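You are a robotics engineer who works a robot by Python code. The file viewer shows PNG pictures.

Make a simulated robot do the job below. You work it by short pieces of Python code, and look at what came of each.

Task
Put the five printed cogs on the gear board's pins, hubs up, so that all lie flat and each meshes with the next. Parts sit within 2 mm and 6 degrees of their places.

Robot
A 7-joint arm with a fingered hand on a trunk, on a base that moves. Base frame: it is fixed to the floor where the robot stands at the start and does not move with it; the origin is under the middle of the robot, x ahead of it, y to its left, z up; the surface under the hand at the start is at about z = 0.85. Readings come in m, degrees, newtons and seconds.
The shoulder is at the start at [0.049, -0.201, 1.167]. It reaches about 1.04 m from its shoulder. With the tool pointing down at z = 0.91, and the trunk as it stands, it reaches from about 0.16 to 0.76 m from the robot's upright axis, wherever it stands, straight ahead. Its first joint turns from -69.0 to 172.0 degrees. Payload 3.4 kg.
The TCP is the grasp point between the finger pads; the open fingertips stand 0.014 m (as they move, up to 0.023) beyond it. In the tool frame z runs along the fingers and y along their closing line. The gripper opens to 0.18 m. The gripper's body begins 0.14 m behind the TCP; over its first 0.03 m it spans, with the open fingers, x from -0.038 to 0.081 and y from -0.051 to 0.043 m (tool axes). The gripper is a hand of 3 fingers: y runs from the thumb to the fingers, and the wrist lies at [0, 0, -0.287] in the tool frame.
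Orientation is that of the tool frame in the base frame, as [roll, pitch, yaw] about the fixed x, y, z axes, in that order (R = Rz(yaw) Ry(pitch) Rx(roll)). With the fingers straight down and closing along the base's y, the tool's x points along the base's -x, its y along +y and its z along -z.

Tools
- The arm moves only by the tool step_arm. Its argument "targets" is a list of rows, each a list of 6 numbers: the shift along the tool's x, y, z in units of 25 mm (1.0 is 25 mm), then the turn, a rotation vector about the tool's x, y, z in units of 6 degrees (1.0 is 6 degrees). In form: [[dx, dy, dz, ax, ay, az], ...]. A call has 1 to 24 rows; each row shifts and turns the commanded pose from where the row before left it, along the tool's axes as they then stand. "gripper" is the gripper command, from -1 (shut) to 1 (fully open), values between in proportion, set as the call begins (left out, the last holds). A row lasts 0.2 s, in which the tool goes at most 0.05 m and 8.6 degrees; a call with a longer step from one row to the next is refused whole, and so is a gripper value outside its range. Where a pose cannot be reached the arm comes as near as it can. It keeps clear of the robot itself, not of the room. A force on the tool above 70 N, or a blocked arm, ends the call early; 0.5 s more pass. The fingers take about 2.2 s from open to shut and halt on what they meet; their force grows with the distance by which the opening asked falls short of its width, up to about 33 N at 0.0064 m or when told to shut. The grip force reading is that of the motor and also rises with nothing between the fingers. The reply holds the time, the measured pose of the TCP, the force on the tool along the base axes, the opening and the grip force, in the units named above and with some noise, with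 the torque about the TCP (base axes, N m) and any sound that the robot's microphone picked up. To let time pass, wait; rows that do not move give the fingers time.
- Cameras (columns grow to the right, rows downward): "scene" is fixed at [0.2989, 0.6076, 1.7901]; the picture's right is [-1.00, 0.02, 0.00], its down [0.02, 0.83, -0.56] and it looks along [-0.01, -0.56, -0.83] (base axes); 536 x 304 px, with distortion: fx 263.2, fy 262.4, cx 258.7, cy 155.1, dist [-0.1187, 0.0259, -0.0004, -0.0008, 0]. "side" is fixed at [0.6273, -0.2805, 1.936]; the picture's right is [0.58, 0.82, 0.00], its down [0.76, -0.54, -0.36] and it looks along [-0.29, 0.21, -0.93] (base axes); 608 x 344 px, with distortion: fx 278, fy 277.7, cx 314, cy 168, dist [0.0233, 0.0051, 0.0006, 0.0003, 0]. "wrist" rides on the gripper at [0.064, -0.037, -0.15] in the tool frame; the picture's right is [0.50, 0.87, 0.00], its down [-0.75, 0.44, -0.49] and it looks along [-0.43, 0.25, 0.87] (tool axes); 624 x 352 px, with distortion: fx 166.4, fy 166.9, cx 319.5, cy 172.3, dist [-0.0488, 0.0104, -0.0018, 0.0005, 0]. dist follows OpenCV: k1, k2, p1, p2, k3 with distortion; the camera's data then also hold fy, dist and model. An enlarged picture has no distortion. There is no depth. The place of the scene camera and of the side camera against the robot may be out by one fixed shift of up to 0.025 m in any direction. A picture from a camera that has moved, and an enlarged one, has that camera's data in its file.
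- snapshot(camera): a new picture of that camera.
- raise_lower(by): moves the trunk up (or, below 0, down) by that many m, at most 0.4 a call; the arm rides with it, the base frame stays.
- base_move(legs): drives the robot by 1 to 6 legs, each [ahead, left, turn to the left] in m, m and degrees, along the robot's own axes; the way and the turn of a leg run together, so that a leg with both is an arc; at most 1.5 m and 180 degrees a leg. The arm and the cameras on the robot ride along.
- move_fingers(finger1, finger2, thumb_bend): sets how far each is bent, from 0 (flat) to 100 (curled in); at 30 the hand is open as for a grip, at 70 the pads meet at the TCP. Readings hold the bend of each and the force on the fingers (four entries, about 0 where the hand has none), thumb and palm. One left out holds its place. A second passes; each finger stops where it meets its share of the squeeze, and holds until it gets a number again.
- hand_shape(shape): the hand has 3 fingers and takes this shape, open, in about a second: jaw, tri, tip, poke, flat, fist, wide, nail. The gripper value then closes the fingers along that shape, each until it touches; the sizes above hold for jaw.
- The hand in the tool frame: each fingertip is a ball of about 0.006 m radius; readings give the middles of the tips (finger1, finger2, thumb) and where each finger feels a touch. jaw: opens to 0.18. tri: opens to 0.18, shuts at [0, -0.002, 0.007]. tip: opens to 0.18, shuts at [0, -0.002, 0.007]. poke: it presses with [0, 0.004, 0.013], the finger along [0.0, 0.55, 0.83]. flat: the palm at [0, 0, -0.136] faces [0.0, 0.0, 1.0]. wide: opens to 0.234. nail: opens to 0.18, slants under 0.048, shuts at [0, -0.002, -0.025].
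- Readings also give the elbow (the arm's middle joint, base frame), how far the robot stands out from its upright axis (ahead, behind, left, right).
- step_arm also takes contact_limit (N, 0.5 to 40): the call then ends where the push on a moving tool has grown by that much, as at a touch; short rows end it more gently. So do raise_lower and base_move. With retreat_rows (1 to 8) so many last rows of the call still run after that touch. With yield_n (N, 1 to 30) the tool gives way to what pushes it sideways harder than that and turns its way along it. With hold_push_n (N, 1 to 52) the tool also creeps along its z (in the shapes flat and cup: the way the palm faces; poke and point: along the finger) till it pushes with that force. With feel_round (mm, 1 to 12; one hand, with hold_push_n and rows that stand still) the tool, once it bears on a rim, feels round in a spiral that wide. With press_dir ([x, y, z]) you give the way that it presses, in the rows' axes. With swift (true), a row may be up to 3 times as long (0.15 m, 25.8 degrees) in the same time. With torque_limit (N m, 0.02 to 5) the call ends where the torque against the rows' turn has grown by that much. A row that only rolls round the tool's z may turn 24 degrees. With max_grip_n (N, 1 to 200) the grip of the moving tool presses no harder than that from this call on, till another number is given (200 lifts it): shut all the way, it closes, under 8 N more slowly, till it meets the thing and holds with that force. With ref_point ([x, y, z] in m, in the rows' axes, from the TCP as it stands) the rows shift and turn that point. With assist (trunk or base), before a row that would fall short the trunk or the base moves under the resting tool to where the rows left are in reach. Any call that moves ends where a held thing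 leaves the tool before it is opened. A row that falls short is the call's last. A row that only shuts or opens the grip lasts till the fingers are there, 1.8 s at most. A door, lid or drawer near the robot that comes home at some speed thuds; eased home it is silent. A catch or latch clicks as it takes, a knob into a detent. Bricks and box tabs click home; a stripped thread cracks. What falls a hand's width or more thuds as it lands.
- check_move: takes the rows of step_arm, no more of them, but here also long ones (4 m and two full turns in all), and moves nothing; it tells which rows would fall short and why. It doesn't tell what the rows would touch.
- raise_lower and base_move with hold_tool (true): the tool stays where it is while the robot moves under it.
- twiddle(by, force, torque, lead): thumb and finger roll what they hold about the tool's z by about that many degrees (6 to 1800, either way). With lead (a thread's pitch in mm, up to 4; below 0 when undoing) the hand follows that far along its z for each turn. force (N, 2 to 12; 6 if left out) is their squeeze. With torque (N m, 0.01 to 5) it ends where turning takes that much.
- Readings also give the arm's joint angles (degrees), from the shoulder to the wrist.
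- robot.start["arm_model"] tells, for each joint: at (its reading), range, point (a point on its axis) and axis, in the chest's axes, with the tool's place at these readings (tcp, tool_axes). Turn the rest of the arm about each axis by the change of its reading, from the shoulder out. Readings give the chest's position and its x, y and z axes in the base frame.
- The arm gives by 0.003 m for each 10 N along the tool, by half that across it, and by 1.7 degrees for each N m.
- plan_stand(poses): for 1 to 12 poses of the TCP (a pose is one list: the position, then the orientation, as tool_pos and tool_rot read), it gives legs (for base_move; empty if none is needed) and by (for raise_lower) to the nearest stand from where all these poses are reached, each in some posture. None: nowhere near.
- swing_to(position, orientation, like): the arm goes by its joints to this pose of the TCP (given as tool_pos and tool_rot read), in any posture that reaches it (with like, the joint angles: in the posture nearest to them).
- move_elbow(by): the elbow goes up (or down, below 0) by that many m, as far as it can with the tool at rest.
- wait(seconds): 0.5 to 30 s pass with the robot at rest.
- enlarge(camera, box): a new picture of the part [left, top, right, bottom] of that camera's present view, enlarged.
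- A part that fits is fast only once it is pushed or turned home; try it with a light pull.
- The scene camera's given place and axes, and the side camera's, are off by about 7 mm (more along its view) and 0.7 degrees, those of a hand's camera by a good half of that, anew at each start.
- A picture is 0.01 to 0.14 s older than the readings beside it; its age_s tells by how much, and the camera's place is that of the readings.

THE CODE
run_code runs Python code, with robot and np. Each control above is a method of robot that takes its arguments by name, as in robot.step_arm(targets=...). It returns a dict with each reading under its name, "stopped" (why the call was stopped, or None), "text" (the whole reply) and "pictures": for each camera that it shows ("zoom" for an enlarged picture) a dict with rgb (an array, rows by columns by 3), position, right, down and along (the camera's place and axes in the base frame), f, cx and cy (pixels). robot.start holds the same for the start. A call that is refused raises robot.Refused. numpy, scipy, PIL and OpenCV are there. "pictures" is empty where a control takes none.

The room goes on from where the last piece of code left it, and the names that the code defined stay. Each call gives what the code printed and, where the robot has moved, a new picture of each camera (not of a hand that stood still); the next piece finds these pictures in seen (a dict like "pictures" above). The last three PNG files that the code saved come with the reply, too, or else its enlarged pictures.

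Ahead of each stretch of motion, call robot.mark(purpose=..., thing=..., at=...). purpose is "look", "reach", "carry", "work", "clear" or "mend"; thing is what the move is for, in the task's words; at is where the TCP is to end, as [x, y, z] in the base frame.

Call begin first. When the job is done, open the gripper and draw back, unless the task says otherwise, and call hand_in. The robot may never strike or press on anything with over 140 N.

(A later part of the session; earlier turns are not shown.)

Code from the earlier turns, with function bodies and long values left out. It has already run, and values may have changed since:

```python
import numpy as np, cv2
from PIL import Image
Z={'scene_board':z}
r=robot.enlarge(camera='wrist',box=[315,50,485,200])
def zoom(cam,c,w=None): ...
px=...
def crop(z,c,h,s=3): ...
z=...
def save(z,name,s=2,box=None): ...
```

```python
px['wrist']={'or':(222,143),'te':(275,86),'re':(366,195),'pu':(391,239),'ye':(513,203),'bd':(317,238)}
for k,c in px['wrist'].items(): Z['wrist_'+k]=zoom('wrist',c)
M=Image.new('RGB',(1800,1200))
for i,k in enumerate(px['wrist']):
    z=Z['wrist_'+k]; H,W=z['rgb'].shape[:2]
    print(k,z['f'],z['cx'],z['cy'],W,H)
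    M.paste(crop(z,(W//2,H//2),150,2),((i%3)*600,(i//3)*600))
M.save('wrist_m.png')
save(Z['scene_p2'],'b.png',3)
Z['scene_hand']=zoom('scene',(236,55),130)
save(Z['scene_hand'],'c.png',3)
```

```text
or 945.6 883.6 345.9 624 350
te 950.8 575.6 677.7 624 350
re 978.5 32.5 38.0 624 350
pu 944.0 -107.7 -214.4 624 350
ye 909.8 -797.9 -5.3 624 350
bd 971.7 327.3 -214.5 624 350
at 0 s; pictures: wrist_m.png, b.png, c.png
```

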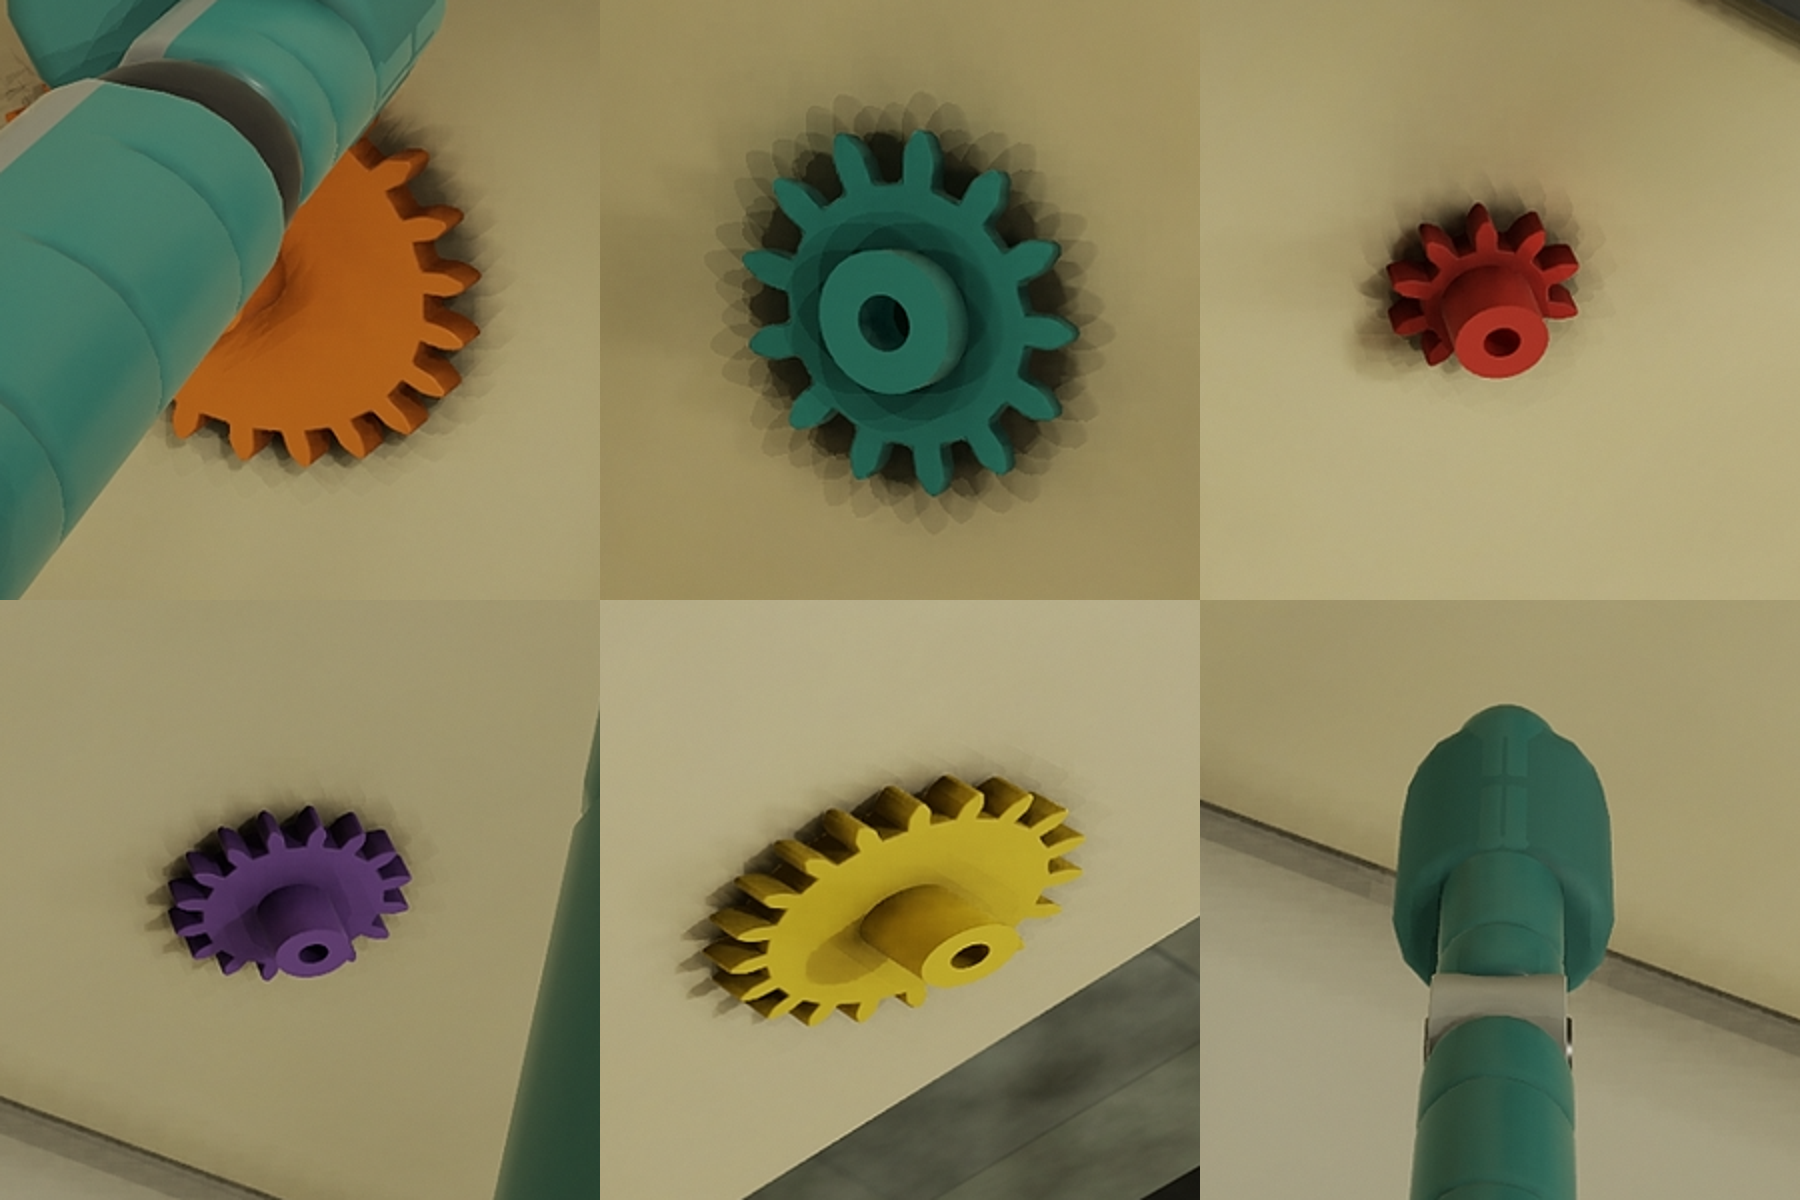

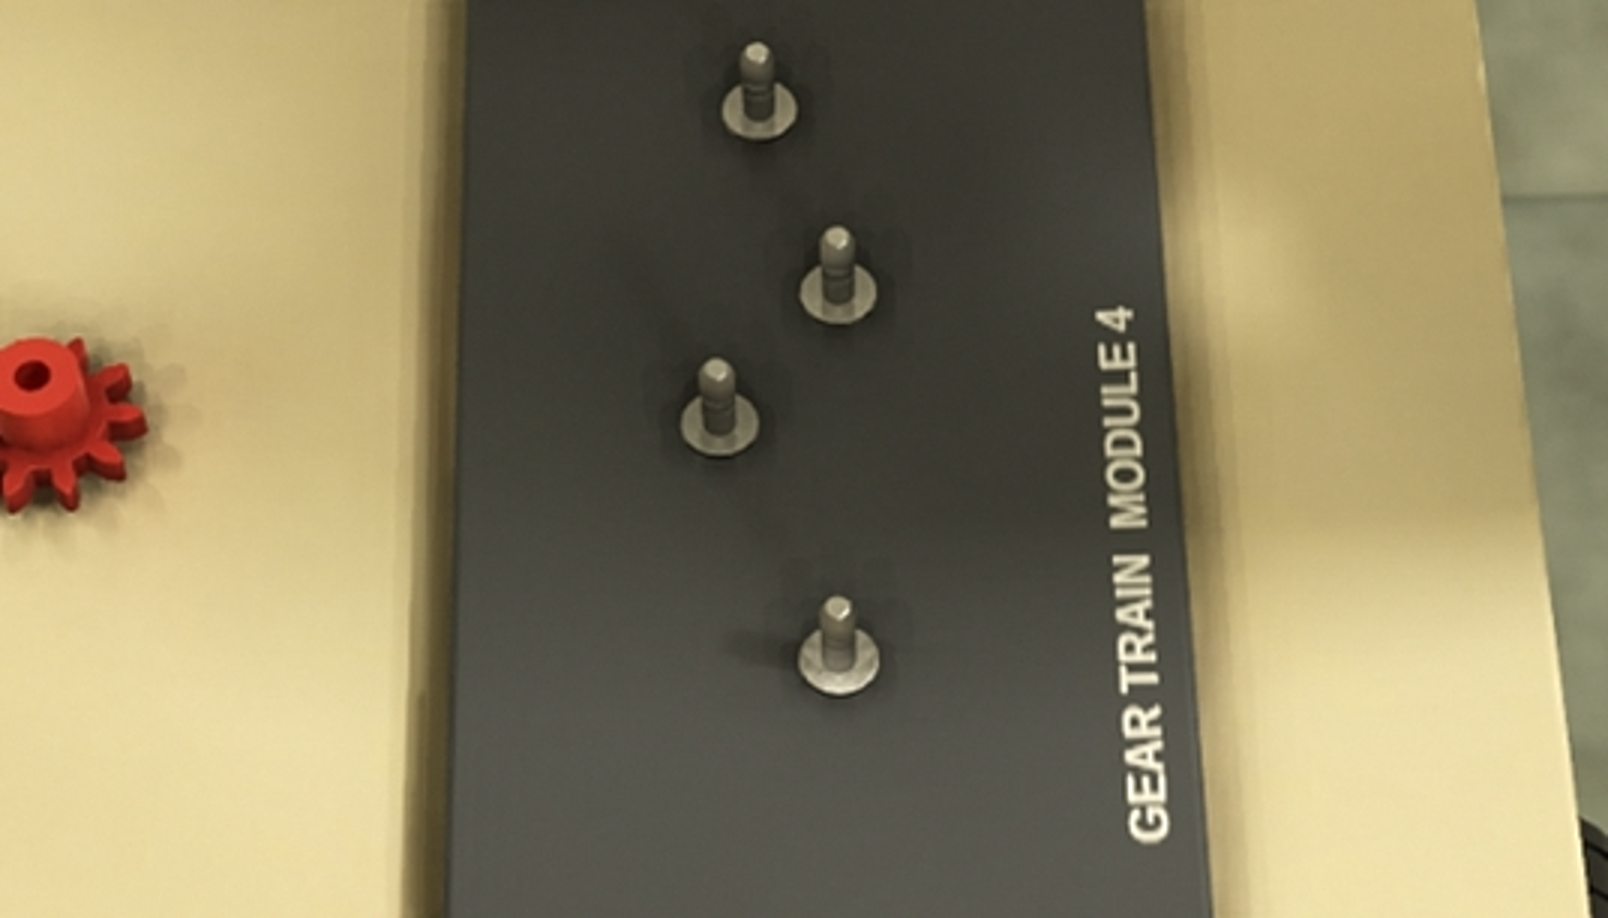

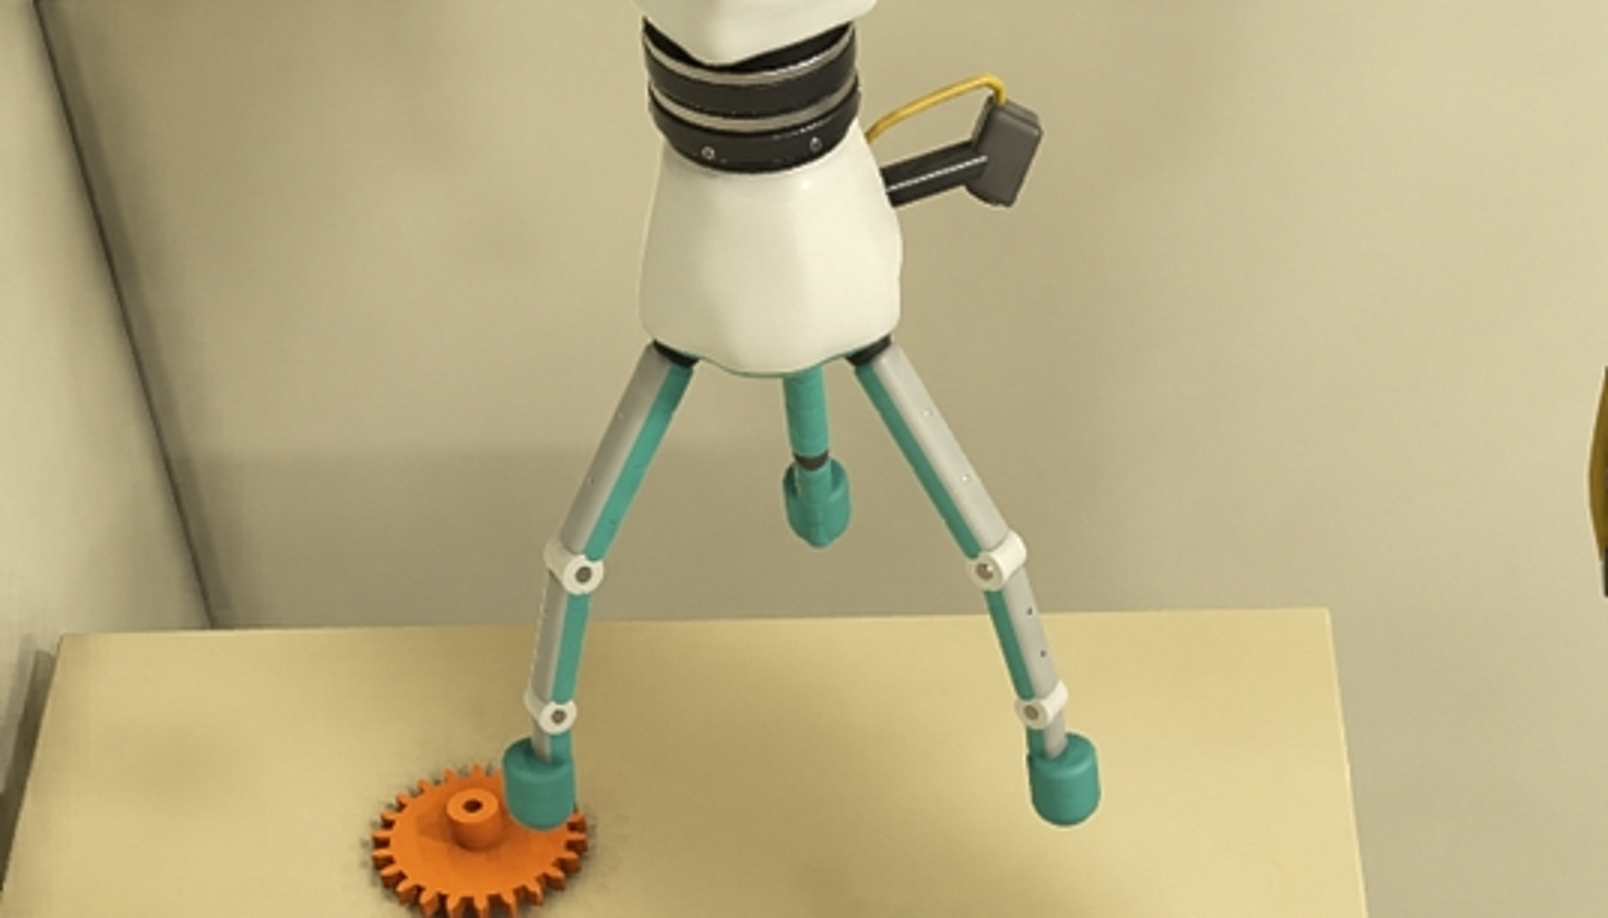

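```python
from scipy.spatial.transform import Rotation as Rot
from scipy.optimize import least_squares
np.set_printoptions(precision=4,suppress=True,linewidth=160)
for k in ['wrist_p','wrist_or','wrist_te','wrist_board']:
    print(Z[k]['position'],Z[k]['along'],Z[k]['right'])
r=robot.snapshot(camera='wrist'); print(r.keys()); print(r['text'])
OBS=[]  # (cam, z, name, u, v, sigma)
def add(zk,name,X,Y,s=3,o=(0,0),sig=0.5):
    OBS.append((zk.split('_')[0],zk,name,o[0]+X/s-0.5,o[1]+Y/s-0.5,sig))
for n,p in dict(W1=(519,687),W2=(835,671),W3=(984,466),W4=(1189,469),W5=(1341,224),T1=(511,657),T2=(833,639),T3=(984,433),T4=(1193,436),T5=(1348,184),S1=(318,990),S2=(1622,52)).items(): add('side_p',n,*p)
for n,p in dict(W1=(913,282),W2=(760,469),W3=(839,651),W4=(721,782),T1=(912,222),T2=(757,412),T3=(837,595),T4=(715,727),S1=(799,82)).items(): add('scene_p1',n,*p)
for n,p in dict(W5=(839,661),T5=(838,607)).items(): add('scene_p2',n,*p)
for n,p in dict(W1=(630,177),W2=(767,585),W3=(1097,649),W4=(1139,884),T1=(672,198),T2=(812,624),T3=(1159,691),T4=(1201,935),S1=(114,91)).items(): add('wrist_p',n,*p)
H_={'side':dict(o_=(290,297),te=(284,292),re=(301,289),pu=(328,286),ye=(313,265)),
 'scene':dict(o_=(305,268),te=(302,265),re=(304,269),pu=(295,270),ye=(302,271)),
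 'wrist':dict(te=(284,323),re=(302,342),pu=(313,353),ye=(370,355))}
for cam in H_:
    for k,p in H_[cam].items():
        k='or' if k=='o_' else k
        H,W=Z[cam+'_'+k]['rgb'].shape[:2]
        add(cam+'_'+k,'H'+k,*p,s=2,o=(W//2-150,H//2-150))
def camRT(z,d):
    R=np.array([z['right'],z['down'],z['along']]).T
    u,s,vt=np.linalg.svd(R); R=u@vt
    return R@Rot.from_rotvec(d[3:6]).as_matrix(), np.array(z['position'])+R@d[:3]
def proj(z,d,P):
    R,t=camRT(z,d); q=(np.asarray(P)-t)@R
    return np.stack([z['f']*q[...,0]/q[...,2]+z['cx'],z['f']*q[...,1]/q[...,2]+z['cy']],-1)
def back(z,d,uv,h):
    R,t=camRT(z,d); uv=np.asarray(uv,float)
    v=np.stack([(uv[...,0]-z['cx'])/z['f'],(uv[...,1]-z['cy'])/z['f'],np.ones(uv.shape[:-1])],-1)@R.T
    return t+v*((h-t[2])/v[...,2])[...,None]
cams=['wrist','scene','side']
def BA():
    names=sorted({o[2] for o in OBS})
    P0=[]
    for n in names:
        o=[o for o in OBS if o[2]==n][0]; P0.append(back(Z[o[1]],np.zeros(6),o[3:5],0.87))
    def unpack(x): return {c:x[6*i:6*i+6] for i,c in enumerate(cams)},dict(zip(names,x[18:].reshape(-1,3)))
    def res(x):
        D,P=unpack(x); r=[]
        for c,zk,n,u,v,s in OBS: r+=list((proj(Z[zk],D[c],P[n])-(u,v))/s)
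        r+=list(D['wrist'][:3]/0.003)+list(D['wrist'][3:]/0.005)
        for c in cams[1:]: r+=list(D[c][:3]/0.015)+list(D[c][3:]/0.01)
        for pre in 'WTH':
            zs=np.array([P[n][2] for n in names if n[0]==pre]); r+=list((zs-zs.mean())/0.0001)
        for i in '12345': r+=list((P['W'+i][:2]-P['T'+i][:2])/0.0001)
        return np.array(r)
    s=least_squares(res,np.r_[np.zeros(18),np.ravel(P0)],x_scale=0.001)
    return *unpack(s.x),s
D,P,s=BA()
print(s.cost,len(s.fun)); print(D)
for n in P: print(n,P[n])
for i in range(1,5): print(i,np.linalg.norm(P['W%d'%i]-P['W%d'%(i+1)]))
print(np.round(s.fun[:2*len(OBS)],1))
```

```text
[ 0.3146 -0.2704  1.2434] [ 0.4255  0.2472 -0.8706] [-0.5     0.8661  0.0015]
[ 0.3146 -0.2704  1.2434] [ 0.4255  0.2472 -0.8706] [-0.5     0.8661  0.0015]
[ 0.3146 -0.2704  1.2434] [ 0.4255  0.2472 -0.8706] [-0.5     0.8661  0.0015]
[ 0.3146 -0.2704  1.2434] [ 0.4255  0.2472 -0.8706] [-0.5     0.8661  0.0015]
dict_keys(['stopped', 'text', 'taken', 'pictures'])
taken
9.351934922954145 135
{'wrist': array([-0.0005, -0.0001, -0.0007, -0.0029, -0.0068, -0.003 ]), 'scene': array([-0.0015,  0.0131,  0.0029, -0.0115, -0.0054, -0.0112]), 'side': array([ 0.0065, -0.0014,  0.0057, -0.0051,  0.0061,  0.0079])}
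Hor [ 0.5545 -0.4315  0.8734]
Hpu [0.6186 0.1966 0.8734]
Hre [ 0.506  -0.0086  0.8734]
Hte [ 0.3756 -0.3473  0.8734]
Hye [0.302  0.4234 0.8734]
S1 [ 0.3276 -0.2292  0.855 ]
S2 [ 2.5147 -2.8383  8.4826]
T1 [ 0.2979 -0.1544  0.885 ]
T2 [ 0.3363 -0.0944  0.8849]
T3 [ 0.3167 -0.0387  0.8849]
T4 [ 0.3447 -0.001   0.8849]
T5 [0.3164 0.0646 0.885 ]
W1 [ 0.2979 -0.1544  0.8622]
W2 [ 0.3363 -0.0944  0.8622]
W3 [ 0.3167 -0.0387  0.8622]
W4 [ 0.3447 -0.001   0.8622]
W5 [0.3164 0.0646 0.8622]
1 0.07123165833355748
2 0.059114648998469584
3 0.04695903319267888
4 0.07142402092622291
[ 0.1  0.1  0.  -0.6 -0.2  1.1 -0.2  0.8 -0.  -0.5 -0.1 -0.5 -0.2 -0.1  0.2  0.1  0.1 -0.2  0.1  0.4 -0.2 -0.4 -0.  -0.  -0.2 -0.5 -0.3 -0.1 -0.2  0.2 -0.5
 -0.1  0.2  0.3 -0.2 -0.2  0.   0.4  1.   0.2 -0.4  0.2  0.2 -0.6 -0.2  0.5 -0.   0.6 -0.3 -0.2  0.  -0.4  0.3 -0.3 -0.1 -0.4  0.2  0.3  0.5 -0.  -0.1  0.5
 -0.2 -0.  -0.1  0.2  0.4  0.2  0.1 -0.4 -0.2 -0.2  0.3  0.   0.2  0.5  0.5 -0.7 -0.5 -0.1  0.  -0.1  0.2 -0.   0.1  0.  -0.1 -0.3 -0.   0.5 -0.2 -0.2]
at 0 s; pictures: none, as the robot has not moved
```

```python
from scipy.ndimage import map_coordinates, gaussian_filter
def rect(z,d,c,h,half=0.055,n=550):
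    g=(np.arange(n)+0.5)/n*2*half-half
    X,Y=np.meshgrid(c[0]+g,c[1]-g)
    uv=proj(z,d,np.stack([X,Y,np.full_like(X,h)],-1)).astype(np.float32)
    return cv2.remap(z['rgb'],uv[...,0],uv[...,1],cv2.INTER_CUBIC)
def samp(img,uv):
    return np.stack([map_coordinates(img[...,c],[uv[...,1],uv[...,0]],order=1,mode='nearest') for c in range(3)],-1)
def fitcircle(z,d,C,r,rng=0.0015,freer=True,n=72,it=3,arc=None,sign=0):
    img=gaussian_filter(z['rgb'].astype(float),(0.6,0.6,0)); C=np.array(C,float)
    a=np.linspace(0,2*np.pi,n,endpoint=False) if arc is None else np.radians(np.linspace(*arc,n))
    e=np.stack([np.cos(a),np.sin(a),0*a],-1)
    for k in range(it):
        t=np.linspace(-rng,rng,41)
        v=samp(img,proj(z,d,C+e[:,None]*(r+t)[None,:,None]))
        gr=np.gradient(v,axis=1)
        g=np.linalg.norm(gr,axis=-1) if sign==0 else np.maximum(sign*gr.sum(-1),0)
        j=np.clip(g.argmax(1),1,39); i=np.arange(n)
        den=g[i,j-1]-2*g[i,j]+g[i,j+1]
        off=t[j]+np.clip(0.5*(g[i,j-1]-g[i,j+1])/np.where(den<0,den,-1e9),-1,1)*(t[1]-t[0])
        w=np.sqrt(np.minimum(g[i,j]/np.median(g[i,j]+1e-9),1.5))
        f=lambda x:w*(off-e[:,0]*x[0]-e[:,1]*x[1]-(x[2] if freer else 0))*1e3
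        s=least_squares(f,np.zeros(3),loss='cauchy',f_scale=0.12,x_scale=1e-3)
        C[:2]+=s.x[:2]; r+=s.x[2] if freer else 0; rng=max(rng*0.6,0.0006)
    return C,r,np.median(np.abs(s.fun))
G=['or','te','re','pu','ye']; NT=dict(zip(G,[22,13,10,16,19]))
for k in G:
    for c in cams:
        if c=='wrist' and k=='or': continue
        a=fitcircle(Z[c+'_'+k],D[c],P['H'+k],0.012); b=fitcircle(Z[c+'_'+k],D[c],P['H'+k],0.0045)
        print(k,c,a[0][:2]*1e3,round(a[1]*1e3,2),round(a[2],2),'|',b[0][:2]*1e3,round(b[1]*1e3,2),round(b[2],2))
for i in '1234':
    for zk in ['wrist_p','side_p','scene_p1']:
        c=zk.split('_')[0]
        a=fitcircle(Z[zk],D[c],P['W'+i],0.009,sign=-1);print(i,zk,a[0][:2]*1e3,round(a[1]*1e3,2),round(a[2],2))
M=Image.new('RGB',(1650,1100))
for i,(zk,h) in enumerate([('wrist_te',.853),('side_or',.853),('scene_ye',.853),('side_pu',.853),('side_re',.853),('scene_or',.853)]):
    c,k=zk.split('_'); M.paste(Image.fromarray(rect(Z[zk],D[c],P['H'+k],h)),(i%3*550,i//3*550))
M.save('a.png')
```

```text
or scene [ 554.428  -431.1597] 11.06 0.3 | [ 554.3697 -431.2205] 4.09 0.2
or side [ 554.774 -431.445] 11.13 0.1 | [ 554.6583 -431.464 ] 4.38 0.09
te wrist [ 375.6363 -347.2778] 11.1 0.06 | [ 375.6633 -347.3329] 4.37 0.03
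te scene [ 375.7985 -346.9227] 10.97 0.22 | [ 375.8765 -347.0298] 4.05 0.2
te side [ 375.6229 -347.3717] 11.12 0.11 | [ 375.5569 -347.4229] 4.3 0.09
re wrist [506.3785  -8.3633] 11.05 0.09 | [506.3172  -8.3419] 4.32 0.1
re scene [505.8487  -8.3198] 11.09 0.18 | [505.8532  -8.4219] 4.24 0.15
re side [506.3634  -8.5282] 11.09 0.15 | [506.2779  -8.5175] 4.28 0.12
pu wrist [618.5671 196.7608] 11.07 0.16 | [618.7333 196.8461] 4.3 0.12
pu scene [618.541  196.6676] 11.09 0.13 | [618.5548 196.6368] 4.24 0.14
pu side [618.9585 196.67  ] 11.05 0.14 | [618.9228 196.732 ] 4.24 0.13
ye wrist [301.9857 423.9286] 11.12 0.23 | [302.1922 424.0695] 4.26 0.14
ye scene [302.0512 423.4733] 11.08 0.1 | [301.9825 423.4499] 4.27 0.12
ye side [302.2611 423.2251] 11.07 0.15 | [302.3652 423.4118] 4.18 0.12
1 wrist_p [ 298.0064 -154.3454] 9.04 0.07
1 side_p [ 298.0739 -154.5956] 9.08 0.13
1 scene_p1 [ 297.9246 -154.413 ] 9.02 0.19
2 wrist_p [336.421  -94.3507] 9.09 0.07
2 side_p [336.4385 -94.6336] 9.08 0.13
2 scene_p1 [336.1643 -94.6511] 9.08 0.13
3 wrist_p [316.8045 -38.4889] 9.03 0.08
3 side_p [316.8641 -38.7097] 9.11 0.15
3 scene_p1 [316.6453 -38.9506] 9.03 0.13
4 wrist_p [344.8627  -0.8267] 9.06 0.09
4 side_p [344.9198  -1.0266] 9.12 0.11
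4 scene_p1 [344.6988  -1.2243] 9.03 0.08
at 0 s; pictures: a.png
```

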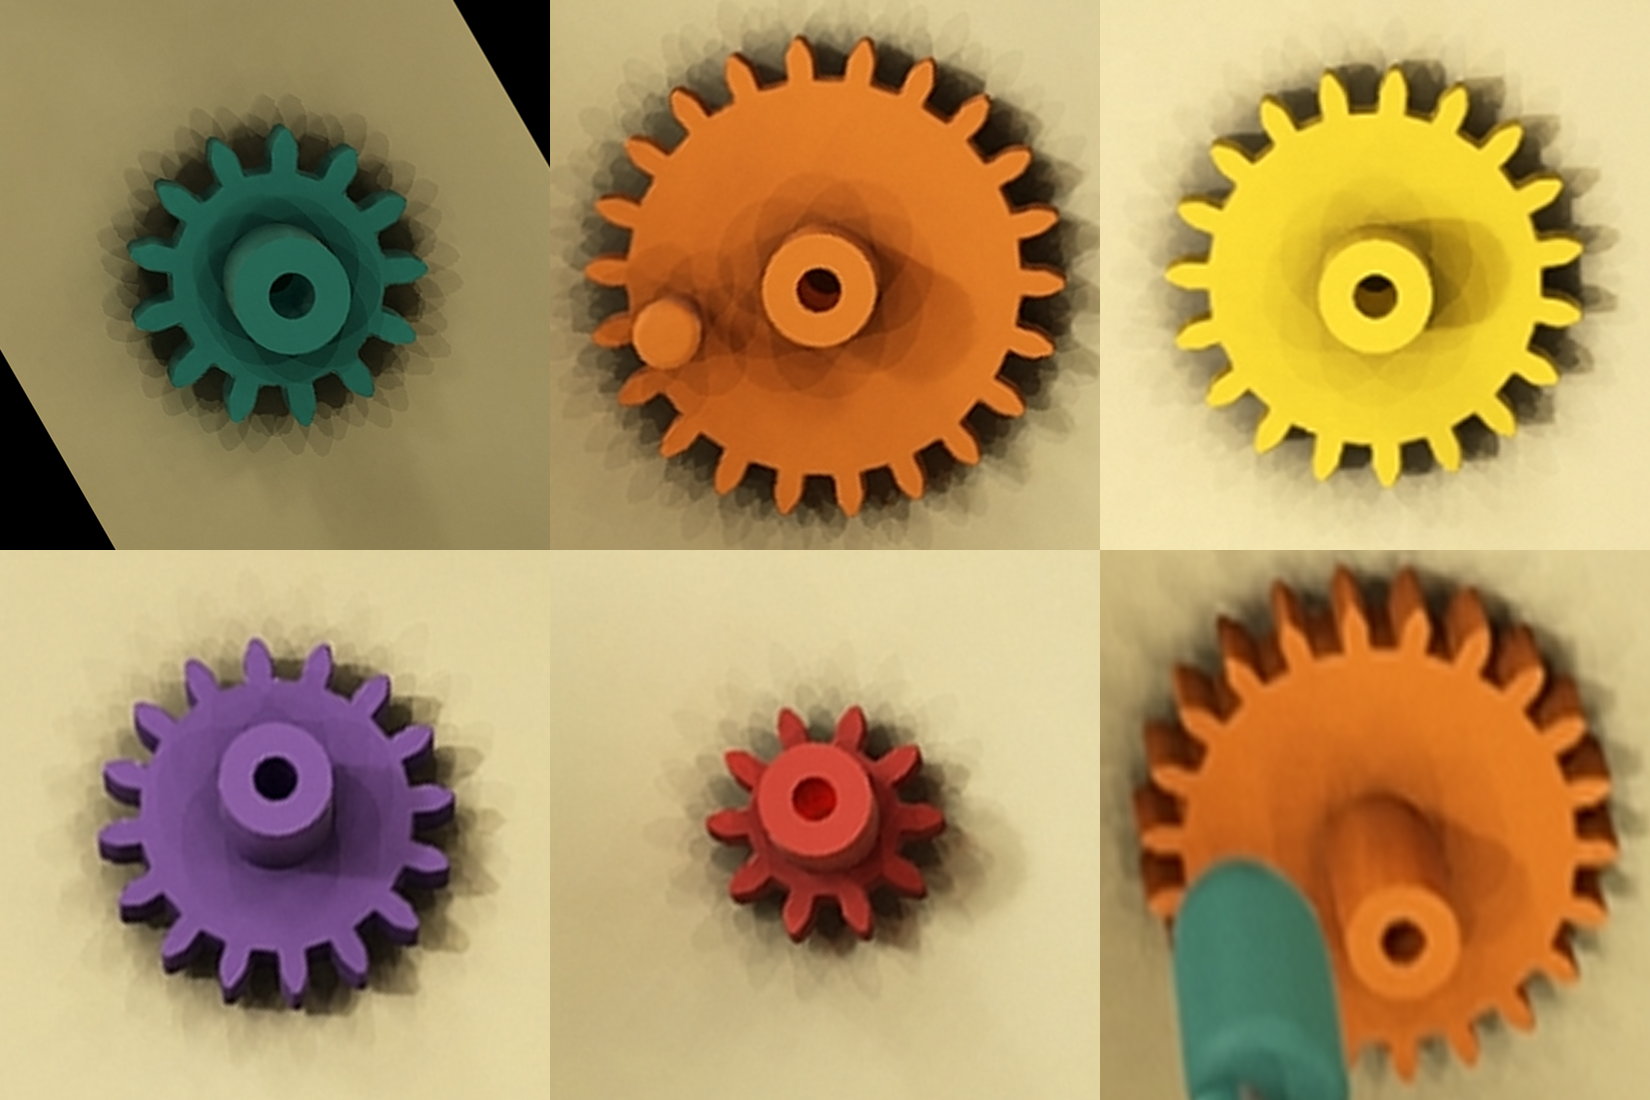

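```python
def outline(N,ph,m=4):
    R=N*0.002
    prof=np.array([(R-0.0050,0.00225),(R-0.0003,0.00235),(R+0.002,0.0017),(R+0.004,0.0007)])
    pts=[];nrm=[]
    for i in range(N):
        a=ph+2*np.pi*i/N; Rm=np.array([[np.cos(a),-np.sin(a)],[np.sin(a),np.cos(a)]])
        for sg in (1,-1):
            for j,ts in ((0,(0.35,0.6,0.85)),(1,(0.3,0.8)),(2,(0.4,))):
                p,q=prof[j]*(1,sg),prof[j+1]*(1,sg); t=(q-p)/np.linalg.norm(q-p); n=np.array([-t[1],t[0]])*sg
                for u in ts: pts.append(Rm@(p+u*(q-p))); nrm.append(Rm@n)
        for da in (-0.1,0,0.1):
            b=a+2*np.pi/N*(0.5+da); e=np.array([np.cos(b),np.sin(b)]); pts.append(e*(R-0.005)); nrm.append(e)
    return np.c_[pts,np.zeros(len(pts))],np.c_[nrm,np.zeros(len(pts))]
def gearscore(z,d,img,C,N,ph,col,Rg=np.eye(3)):
    p,n=outline(N,ph); p=p@Rg.T; n=n@Rg.T
    a=samp(img,proj(z,d,C+p-n*0.0006)); b=samp(img,proj(z,d,C+p+n*0.0006))
    da=np.linalg.norm(a-col,axis=1); db=np.linalg.norm(b-col,axis=1)
    return np.mean(np.tanh((db-da)/30))
from scipy.optimize import minimize
def topcol(z,d,img,C,N,Rg=np.eye(3)):
    a=np.linspace(0,6.28,90); r=N*0.002-0.0065
    v=samp(img,proj(z,d,C+np.stack([r*np.cos(a),r*np.sin(a),0*a],-1)@Rg.T))
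    return np.percentile(v,65,axis=0)
def fitgear(z,d,C,N,freez=True,freexy=False,col=None):
    img=gaussian_filter(z['rgb'].astype(float),(0.5,0.5,0)); C=np.array(C,float)
    if col is None: col=topcol(z,d,img,C,N)
    phs=np.linspace(0,2*np.pi/N,30,endpoint=False)
    ph=phs[np.argmax([gearscore(z,d,img,C,N,p,col) for p in phs])]
    m=np.array([freexy,freexy,freez])*1e-3
    s=minimize(lambda x:-gearscore(z,d,img,C+m*x[:3],N,ph+x[3]*0.02,col),np.zeros(4),method='Nelder-Mead',options=dict(initial_simplex=np.r_[np.zeros((1,4)),np.eye(4)*0.6],xatol=0.02,fatol=1e-4))
    return C+m*s.x[:3],np.degrees(ph+s.x[3]*0.02)%(360/N),-s.fun
for k in G:
    for c in cams:
        if c=='wrist' and k=='or': continue
        C,ph,sc=fitgear(Z[c+'_'+k],D[c],P['H'+k]-(0,0,0.020),NT[k]); print(k,c,round((P['H'+k][2]-C[2])*1e3,2),round(ph,2),round(sc,2))
def Rdown(yaw): return Rot.from_euler('xyz',[180,0,180+yaw],degrees=True)
def pose(r): return np.array(r['tool_pos']),Rot.from_euler('xyz',r['tool_rot'],degrees=True)
def rows_of(p0,R0,path):
    rows=[]
    for p,R in path:
        rows.append(list(R0.inv().apply(p-p0)/0.025)+list(np.degrees((R0.inv()*R).as_rotvec())/6)); p0,R0=p,R
    return [[float(v) for v in r] for r in rows]
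last=robot.start
for k in G:
  for yaw in (0,40):
    h=P['H'+k]
    r=robot.check_move(targets=rows_of(*pose(last),[(h+(0,0,0.09),Rdown(yaw)),(h,Rdown(yaw))])); print(k,yaw,r['text'])
for i in '15':
  for yaw in (0,40):
    h=P['W'+i]+(0,0,0.03)
    r=robot.check_move(targets=rows_of(*pose(last),[(h+(0,0,0.09),Rdown(yaw)),(h,Rdown(yaw))])); print(i,yaw,r['text'])
```

```text
or scene 16.76 15.06 0.73
or side 16.59 14.84 0.99
te wrist 16.81 4.02 0.89
te scene 17.0 3.95 0.6
te side 16.2 3.98 0.79
re wrist 16.27 1.79 0.58
re scene 17.15 2.14 0.56
re side 17.01 1.81 0.68
pu wrist 20.43 0.27 0.14
pu scene 17.01 6.64 0.95
pu side 16.0 6.61 0.96
ye wrist 19.94 0.17 0.14
ye scene 17.3 8.49 1.0
ye side 16.72 8.24 0.97
or 0 every row is in reach
fingertips at the last pose, as now bent (base frame): [[0.471, -0.382, 0.869], [0.637, -0.383, 0.87], [0.554, -0.526, 0.87]]
or 40 every row is in reach
fingertips at the last pose, as now bent (base frame): [[0.459, -0.447, 0.869], [0.587, -0.34, 0.869], [0.615, -0.504, 0.87]]
te 0 every row is in reach
fingertips at the last pose, as now bent (base frame): [[0.292, -0.298, 0.868], [0.458, -0.298, 0.869], [0.375, -0.442, 0.869]]
te 40 every row is in reach
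fingertips at the last pose, as now bent (base frame): [[0.281, -0.362, 0.868], [0.408, -0.256, 0.869], [0.437, -0.42, 0.869]]
re 0 would fall short: row 1, 2 (row 1: joint 1, 2 at its end (1 is at the shoulder); short by 0.048 m and 0.0 degrees; another posture of the arm reaches the last pose; with assist the robot looks for a place from which the rows are in reach)
fingertips at the last pose, as now bent (base frame): [[0.423, 0.041, 0.868], [0.589, 0.04, 0.869], [0.506, -0.103, 0.869]]
re 40 would fall short: row 1, 2 (row 1: joint 1, 2 at its end (1 is at the shoulder); short by 0.048 m and 6.0 degrees; another posture of the arm reaches the last pose; with assist the robot looks for a place from which the rows are in reach)
fingertips at the last pose, as now bent (base frame): [[0.412, -0.024, 0.868], [0.539, 0.083, 0.869], [0.568, -0.081, 0.869]]
pu 0 would fall short: row 1, 2 (row 1: joint 2 at its end (1 is at the shoulder); short by 0.29 m and 0.0 degrees; another posture of the arm reaches the last pose; with assist the robot looks for a place from which the rows are in reach)
fingertips at the last pose, as now bent (base frame): [[0.536, 0.246, 0.868], [0.702, 0.245, 0.869], [0.619, 0.101, 0.869]]
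pu 40 would fall short: row 1, 2 (row 1: joint 2 at its end (1 is at the shoulder); short by 0.29 m and 23.0 degrees; another posture of the arm reaches the last pose; with assist the robot looks for a place from which the rows are in reach)
fingertips at the last pose, as now bent (base frame): [[0.525, 0.181, 0.868], [0.652, 0.287, 0.869], [0.681, 0.124, 0.869]]
ye 0 would fall short: row 1, 2 (row 1: joint 2, 7 at its end (1 is at the shoulder); short by 0.462 m and 0.0 degrees; no clear posture reaches the last pose from here; it does with the base 0.0 m ahead and 0.1 to the left; it does with the tool turned by [21.0, 21.0, 0.0] degrees about the base axes; with assist the robot looks for a place from which the rows are in reach)
fingertips at the last pose, as now bent (base frame): [[0.22, 0.473, 0.867], [0.386, 0.473, 0.868], [0.303, 0.329, 0.868]]
ye 40 would fall short: row 1, 2 (row 1: joint 2 at its end (1 is at the shoulder); short by 0.462 m and 28.0 degrees; no clear posture reaches the last pose from here; it does with the base 0.0 m ahead and 0.1 to the left; it does with the tool turned by [23.0, 19.0, 0.0] degrees about the base axes; with assist the robot looks for a place from which the rows are in reach)
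fingertips at the last pose, as now bent (base frame): [[0.209, 0.409, 0.867], [0.336, 0.515, 0.867], [0.365, 0.351, 0.868]]
1 0 every row is in reach
fingertips at the last pose, as now bent (base frame): [[0.215, -0.105, 0.887], [0.381, -0.105, 0.887], [0.298, -0.249, 0.887]]
1 40 every row is in reach
fingertips at the last pose, as now bent (base frame): [[0.203, -0.169, 0.887], [0.331, -0.063, 0.887], [0.359, -0.227, 0.887]]
5 0 would fall short: row 1, 2 (row 1: joint 2, 7 at its end (1 is at the shoulder); short by 0.105 m and 0.0 degrees; another posture of the arm reaches the last pose; with assist the robot looks for a place from which the rows are in reach)
fingertips at the last pose, as now bent (base frame): [[0.234, 0.114, 0.886], [0.4, 0.114, 0.887], [0.317, -0.03, 0.887]]
5 40 would fall short: row 1, 2 (row 1: joint 2 at its end (1 is at the shoulder); short by 0.101 m and 12.0 degrees; another posture of the arm reaches the last pose; with assist the robot looks for a place from which the rows are in reach)
fingertips at the last pose, as now bent (base frame): [[0.222, 0.05, 0.886], [0.35, 0.156, 0.887], [0.378, -0.008, 0.887]]
at 0 s; pictures: scene, wrist, side
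```

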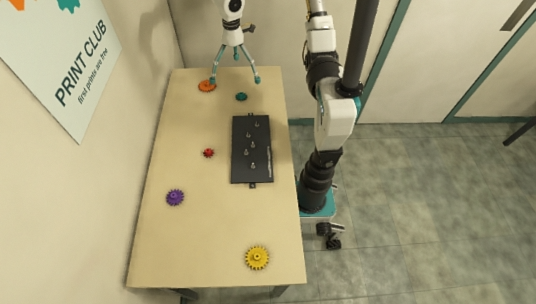

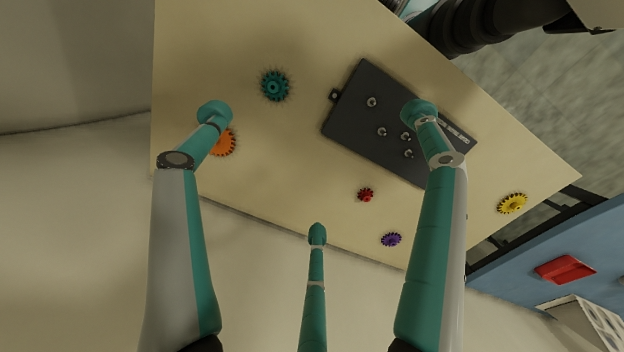

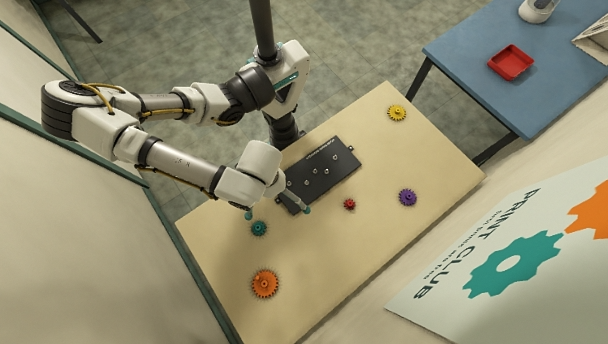

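```python
AM=robot.start['arm_model']; q0=np.array(AM['at']); RNG=np.array(AM['range'])
AX=np.array(AM['axis']); AX/=np.linalg.norm(AX,axis=1)[:,None]; PT=np.array(AM['point'])
def FK(q,cp,cR):
    R=np.eye(3);t=np.zeros(3);pts=[]
    for i in range(7):
        pts.append(R@PT[i]+t)
        Ri=Rot.from_rotvec(AX[i]*np.radians(q[i]-q0[i])).as_matrix()
        t=t+R@(PT[i]-Ri@PT[i]); R=R@Ri
    return cp+cR@(R@np.array(AM['tcp'])+t), cR@R@np.array(AM['tool_axes']).T, cp+np.array(pts)@cR.T
cp0=np.array(robot.start['chest position']); cR0=np.array(robot.start['chest axes']).T
print(FK(q0,cp0,cR0))
def IK(p,R,qi,cp,cR,w=0.002):
    mid=RNG.mean(1);half=(RNG[:,1]-RNG[:,0])/2
    def f(q):
        a,b,_=FK(q,cp,cR)
        return np.r_[(a-p)*100,Rot.from_matrix(R.as_matrix().T@b).as_rotvec()*30,((q-mid)/half)**3*0.1]
    s=least_squares(f,np.clip(qi,RNG[:,0]+1,RNG[:,1]-1),bounds=(RNG[:,0],RNG[:,1]))
    return s.x,np.linalg.norm(s.fun[:6]),FK(s.x,cp,cR)[2][3]
T={k:P['H'+k] for k in G}; T.update({i:P['W'+i]+(0,0,0.03) for i in '145'})
for by in (0,0.12,0.22):
  print('base y',by)
  for k,h in T.items():
    for dz in (0,):
        q,e,el=IK(h+(0,0,dz),Rdown(30),np.array([50,90,0,90,-60,70,60.]),cp0+(0,by,0),cR0); print(k,dz,np.round(q),round(e,2),el)
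poses=[list(map(float,h))+[180,0,-150] for h in T.values()]
print(robot.plan_stand(poses=poses))
```

```text
(array([ 0.3752, -0.2281,  1.0956]), array([[-1.    ,  0.0003,  0.0011],
       [ 0.0003,  1.    , -0.0032],
       [-0.0011, -0.0031, -1.0001]]), array([[ 0.0488, -0.1251,  1.1672],
       [ 0.0488, -0.2   ,  1.1672],
       [ 0.0574, -0.2797,  1.2504],
       [ 0.1084, -0.458 ,  1.4483],
       [ 0.2172, -0.4125,  1.4425],
       [ 0.3749, -0.2272,  1.3828],
       [ 0.3749, -0.2274,  1.3278]]))
base y 0
or 0 [ 97.  69. -93.  82. -89.  88.  73.] 0.0 [ 0.2172 -0.5476  1.1701]
te 0 [ 78.  86. -73. 122. -91.  90.  96.] 0.0 [ 0.1066 -0.5818  1.1589]
re 0 [ 105.   27. -103.   96.  -83.   80.  127.] 0.0 [ 0.4031 -0.3457  1.2166]
pu 0 [ 98. -10. -98.  41. -82.  86. 111.] 0.0 [ 0.4219 -0.1007  1.1784]
ye 0 [ 93. -23. -90.  73. -91.  82. 156.] 6.89 [ 0.3903 -0.02    1.1538]
1 0 [106.  58. -99. 140. -86.  86. 141.] 0.0 [ 0.2764 -0.5097  1.2052]
4 0 [ 112.   27. -105.  122.  -81.   76.  152.] 0.0 [ 0.3942 -0.3448  1.2617]
5 0 [ 117.   14. -108.  119.  -77.   70.  160.] 0.0 [ 0.4083 -0.2605  1.2949]
base y 0.12
or 0 [ 95.  72. -91.  67. -90.  89.  55.] 0.0 [ 0.1978 -0.4363  1.1664]
te 0 [ 14. 111. -27. 111. -76.  67.  71.] 0.0 [ 0.0588 -0.4449  1.2932]
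re 0 [ 103.   44. -101.  102.  -86.   83.  118.] 0.0 [ 0.3457 -0.3248  1.2007]
pu 0 [ 101.    9. -101.   63.  -81.   83.  113.] 0.0 [ 0.433  -0.1062  1.1967]
ye 0 [ 106.  -21. -100.   81.  -78.   78.  159.] 0.0 [0.3933 0.0845 1.2262]
1 0 [ 85.  85. -77. 139. -88.  93. 114.] 0.0 [ 0.1151 -0.4605  1.1627]
4 0 [ 108.   50. -101.  131.  -85.   83.  140.] 0.0 [ 0.3157 -0.3547  1.2175]
5 0 [ 111.   36. -104.  131.  -84.   78.  153.] 0.0 [ 0.3681 -0.282   1.2474]
base y 0.22
or 0 [ 95.  70. -91.  48. -89.  89.  38.] 0.0 [ 0.2126 -0.3298  1.166 ]
te 0 [ 19. 112. -38.  97. -70.  66.  53.] 0.0 [ 0.0438 -0.3452  1.2927]
re 0 [101.  57. -98. 103. -88.  86. 106.] 0.0 [ 0.2834 -0.2863  1.1855]
pu 0 [ 102.   22. -102.   73.  -82.   83.  110.] 0.0 [ 0.4162 -0.0946  1.2005]
ye 0 [ 112.   -8. -105.  100.  -76.   71.  163.] 0.0 [0.4122 0.1016 1.2694]
1 0 [ 29. 113. -35. 131. -80.  69.  88.] 0.0 [ 0.0187 -0.3416  1.2994]
4 0 [101.  70. -94. 132. -88.  89. 122.] 0.0 [ 0.2091 -0.3311  1.1814]
5 0 [106.  58. -99. 137. -86.  86. 138.] 0.0 [ 0.2772 -0.2892  1.2045]
{'stopped': None, 'text': 'legs: [[0.0, 0.15, 0.0]]\nby: -0.1', 'legs': [[0.0, 0.15, 0.0]], 'by': -0.1, 'pictures': {}}
at 0 s; pictures: scene, wrist, side
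```

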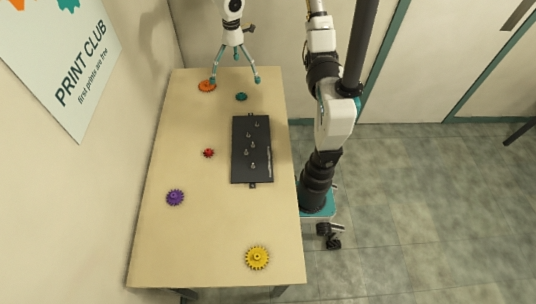

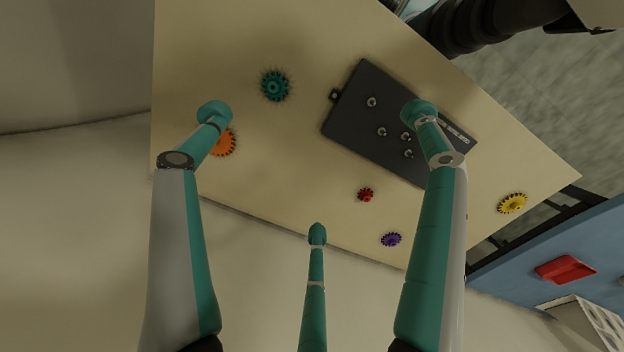

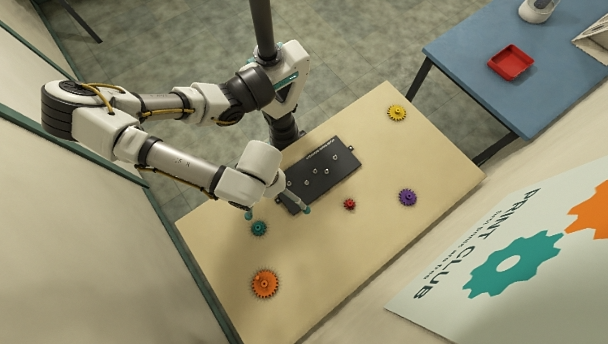

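```python
def best(p,R,cp):
    # branch with joint 2 under 80
    lo=RNG[:,0].copy();hi=RNG[:,1].copy();hi[1]=85
    def f(q):
        a,b,_=FK(q,cp,cR0)
        m=np.minimum(q-lo,hi-q)
        return np.r_[(a-p)*100,Rot.from_matrix(R.as_matrix().T@b).as_rotvec()*30,np.exp(-m/20)*0.2]
    s=least_squares(f,np.array([110,40,-100,100,-80,80,110.]),bounds=(lo,hi))
    return s.x,np.linalg.norm(s.fun[:6])
T={k:P['H'+k] for k in G}; T.update({i:P['W'+i]+(0,0,0.03) for i in '1235'})
for b in [(0,0.13),(-0.04,0.15),(-0.06,0.13),(-0.05,0.18)]:
  print('base',b)
  for k,h in T.items():
    o=[]
    for dz in (0,0.08):
        q,e=best(h+(0,0,dz),Rdown(60),cp0+(*b,0)); o+=[np.round(q),round(e,1)]
    print(' ',k,*o)
  sh=np.array([*b,0])
  print(robot.plan_stand(poses=[list(map(float,h-sh))+[180,0,-120] for h in T.values()])['text'])
```

```text
base (0, 0.13)
  or [ 110.   71. -112.   66.  -82.   84.   23.] 0.0 [ 121.   70. -116.   65.  -82.   92.   23.] 0.0
  te [ 148.   85. -147.  103.  -88.   90.   45.] 4.5 [ 160.   85. -147.  102.  -85.  102.   45.] 4.0
  re [ 108.   45. -107.  103.  -83.   80.   86.] 0.0 [ 118.   44. -109.  102.  -75.   84.   84.] 0.0
  pu [ 103.   10. -105.   64.  -77.   81.   82.] 0.0 [ 112.    9. -108.   63.  -69.   84.   81.] 0.0
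  ye [100. -19. -95.  83. -85.  84. 131.] 0.0 [116. -18. -96.  82. -69.  81. 128.] 0.0
  1 [ 146.   85. -140.  138.  -87.   88.   81.] 0.1 [ 131.   85. -109.  136.  -76.   99.   82.] 0.0
  2 [ 119.   70. -114.  134.  -86.   83.   92.] 0.0 [ 130.   69. -112.  132.  -74.   90.   90.] 0.0
  3 [ 115.   60. -110.  137.  -85.   81.  105.] 0.0 [ 126.   60. -107.  135.  -72.   86.  102.] 0.0
  5 [ 113.   38. -106.  132.  -83.   77.  122.] 0.0 [ 123.   39. -103.  130.  -71.   81.  117.] 0.0
legs: []
by: -0.1
base (-0.04, 0.15)
  or [ 105.   64. -108.   52.  -81.   85.   17.] 0.0 [ 116.   63. -113.   51.  -80.   92.   16.] 0.0
  te [ 148.   85. -147.   97.  -87.   88.   40.] 2.2 [ 159.   85. -147.   97.  -85.   98.   39.] 1.7
  re [ 107.   44. -107.   95.  -83.   80.   79.] 0.0 [ 117.   44. -110.   94.  -75.   84.   77.] 0.0
  pu [ 102.    9. -105.   55.  -77.   82.   75.] 0.0 [ 110.    8. -108.   54.  -69.   86.   73.] 0.0
  ye [101. -14. -96.  82. -83.  83. 126.] 0.0 [115. -14. -97.  82. -70.  81. 123.] 0.0
  1 [ 121.   85. -114.  131.  -88.   89.   75.] 0.0 [ 133.   83. -113.  129.  -78.   98.   75.] 0.0
  2 [ 118.   70. -114.  127.  -85.   84.   85.] 0.0 [ 130.   69. -114.  125.  -76.   90.   83.] 0.0
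  3 [ 115.   62. -111.  130.  -85.   82.   97.] 0.0 [ 127.   62. -110.  129.  -74.   87.   94.] 0.0
  5 [ 112.   42. -107.  127.  -83.   79.  112.] 0.0 [ 123.   43. -105.  125.  -72.   82.  109.] 0.0
legs: [[0.075, 0.0, 0.0]]
by: 0.0
base (-0.06, 0.13)
  or [ 104.   61. -107.   50.  -81.   85.   18.] 0.0 [ 114.   60. -112.   49.  -79.   91.   17.] 0.0
  te [ 148.   85. -147.   99.  -87.   85.   42.] 0.4 [ 155.   85. -143.   99.  -85.   96.   42.] 0.1
  re [ 106.   40. -107.   90.  -82.   80.   78.] 0.0 [ 116.   39. -110.   90.  -74.   84.   77.] 0.0
  pu [ 100.    3. -104.   46.  -77.   84.   71.] 0.0 [ 108.    3. -108.   44.  -69.   88.   69.] 0.0
  ye [100. -17. -96.  76. -84.  84. 122.] 0.0 [113. -16. -97.  75. -70.  83. 119.] 0.0
  1 [ 122.   79. -117.  128.  -87.   86.   78.] 0.0 [ 133.   77. -116.  126.  -77.   95.   78.] 0.0
  2 [ 116.   65. -112.  124.  -85.   83.   86.] 0.0 [ 127.   64. -113.  122.  -75.   89.   85.] 0.0
  3 [ 114.   57. -109.  127.  -84.   81.   98.] 0.0 [ 125.   57. -109.  125.  -74.   86.   95.] 0.0
  5 [ 112.   38. -106.  123.  -82.   78.  112.] 0.0 [ 122.   39. -106.  121.  -71.   81.  108.] 0.0
legs: [[0.075, 0.0, 0.0]]
by: 0.0
base (-0.05, 0.18)
  or [ 102.   61. -107.   42.  -80.   85.   10.] 0.0 [ 113.   60. -112.   41.  -79.   92.    9.] 0.0
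  te [ 147.   85. -147.   91.  -86.   87.   34.] 1.9 [ 159.   85. -147.   91.  -86.   98.   34.] 1.5
  re [ 107.   47. -107.   93.  -83.   81.   75.] 0.0 [ 117.   46. -110.   92.  -75.   85.   73.] 0.0
  pu [ 102.   12. -105.   55.  -77.   82.   72.] 0.0 [ 110.   11. -108.   54.  -69.   86.   71.] 0.0
  ye [103. -10. -98.  87. -82.  81. 126.] 0.0 [115.  -9. -99.  86. -69.  80. 122.] 0.0
  1 [ 152.   85. -147.  127.  -87.   88.   69.] 0.4 [ 155.   85. -136.  125.  -79.   98.   69.] 0.0
  2 [ 120.   74. -116.  124.  -86.   85.   78.] 0.0 [ 131.   73. -115.  122.  -77.   92.   77.] 0.0
  3 [ 117.   67. -113.  129.  -85.   83.   90.] 0.0 [ 128.   66. -112.  127.  -75.   89.   88.] 0.0
  5 [ 112.   48. -107.  127.  -84.   80.  107.] 0.0 [ 123.   48. -107.  125.  -72.   83.  104.] 0.0
legs: [[0.075, -0.075, 0.0]]
by: 0.0
at 0 s; pictures: scene, wrist, side
```

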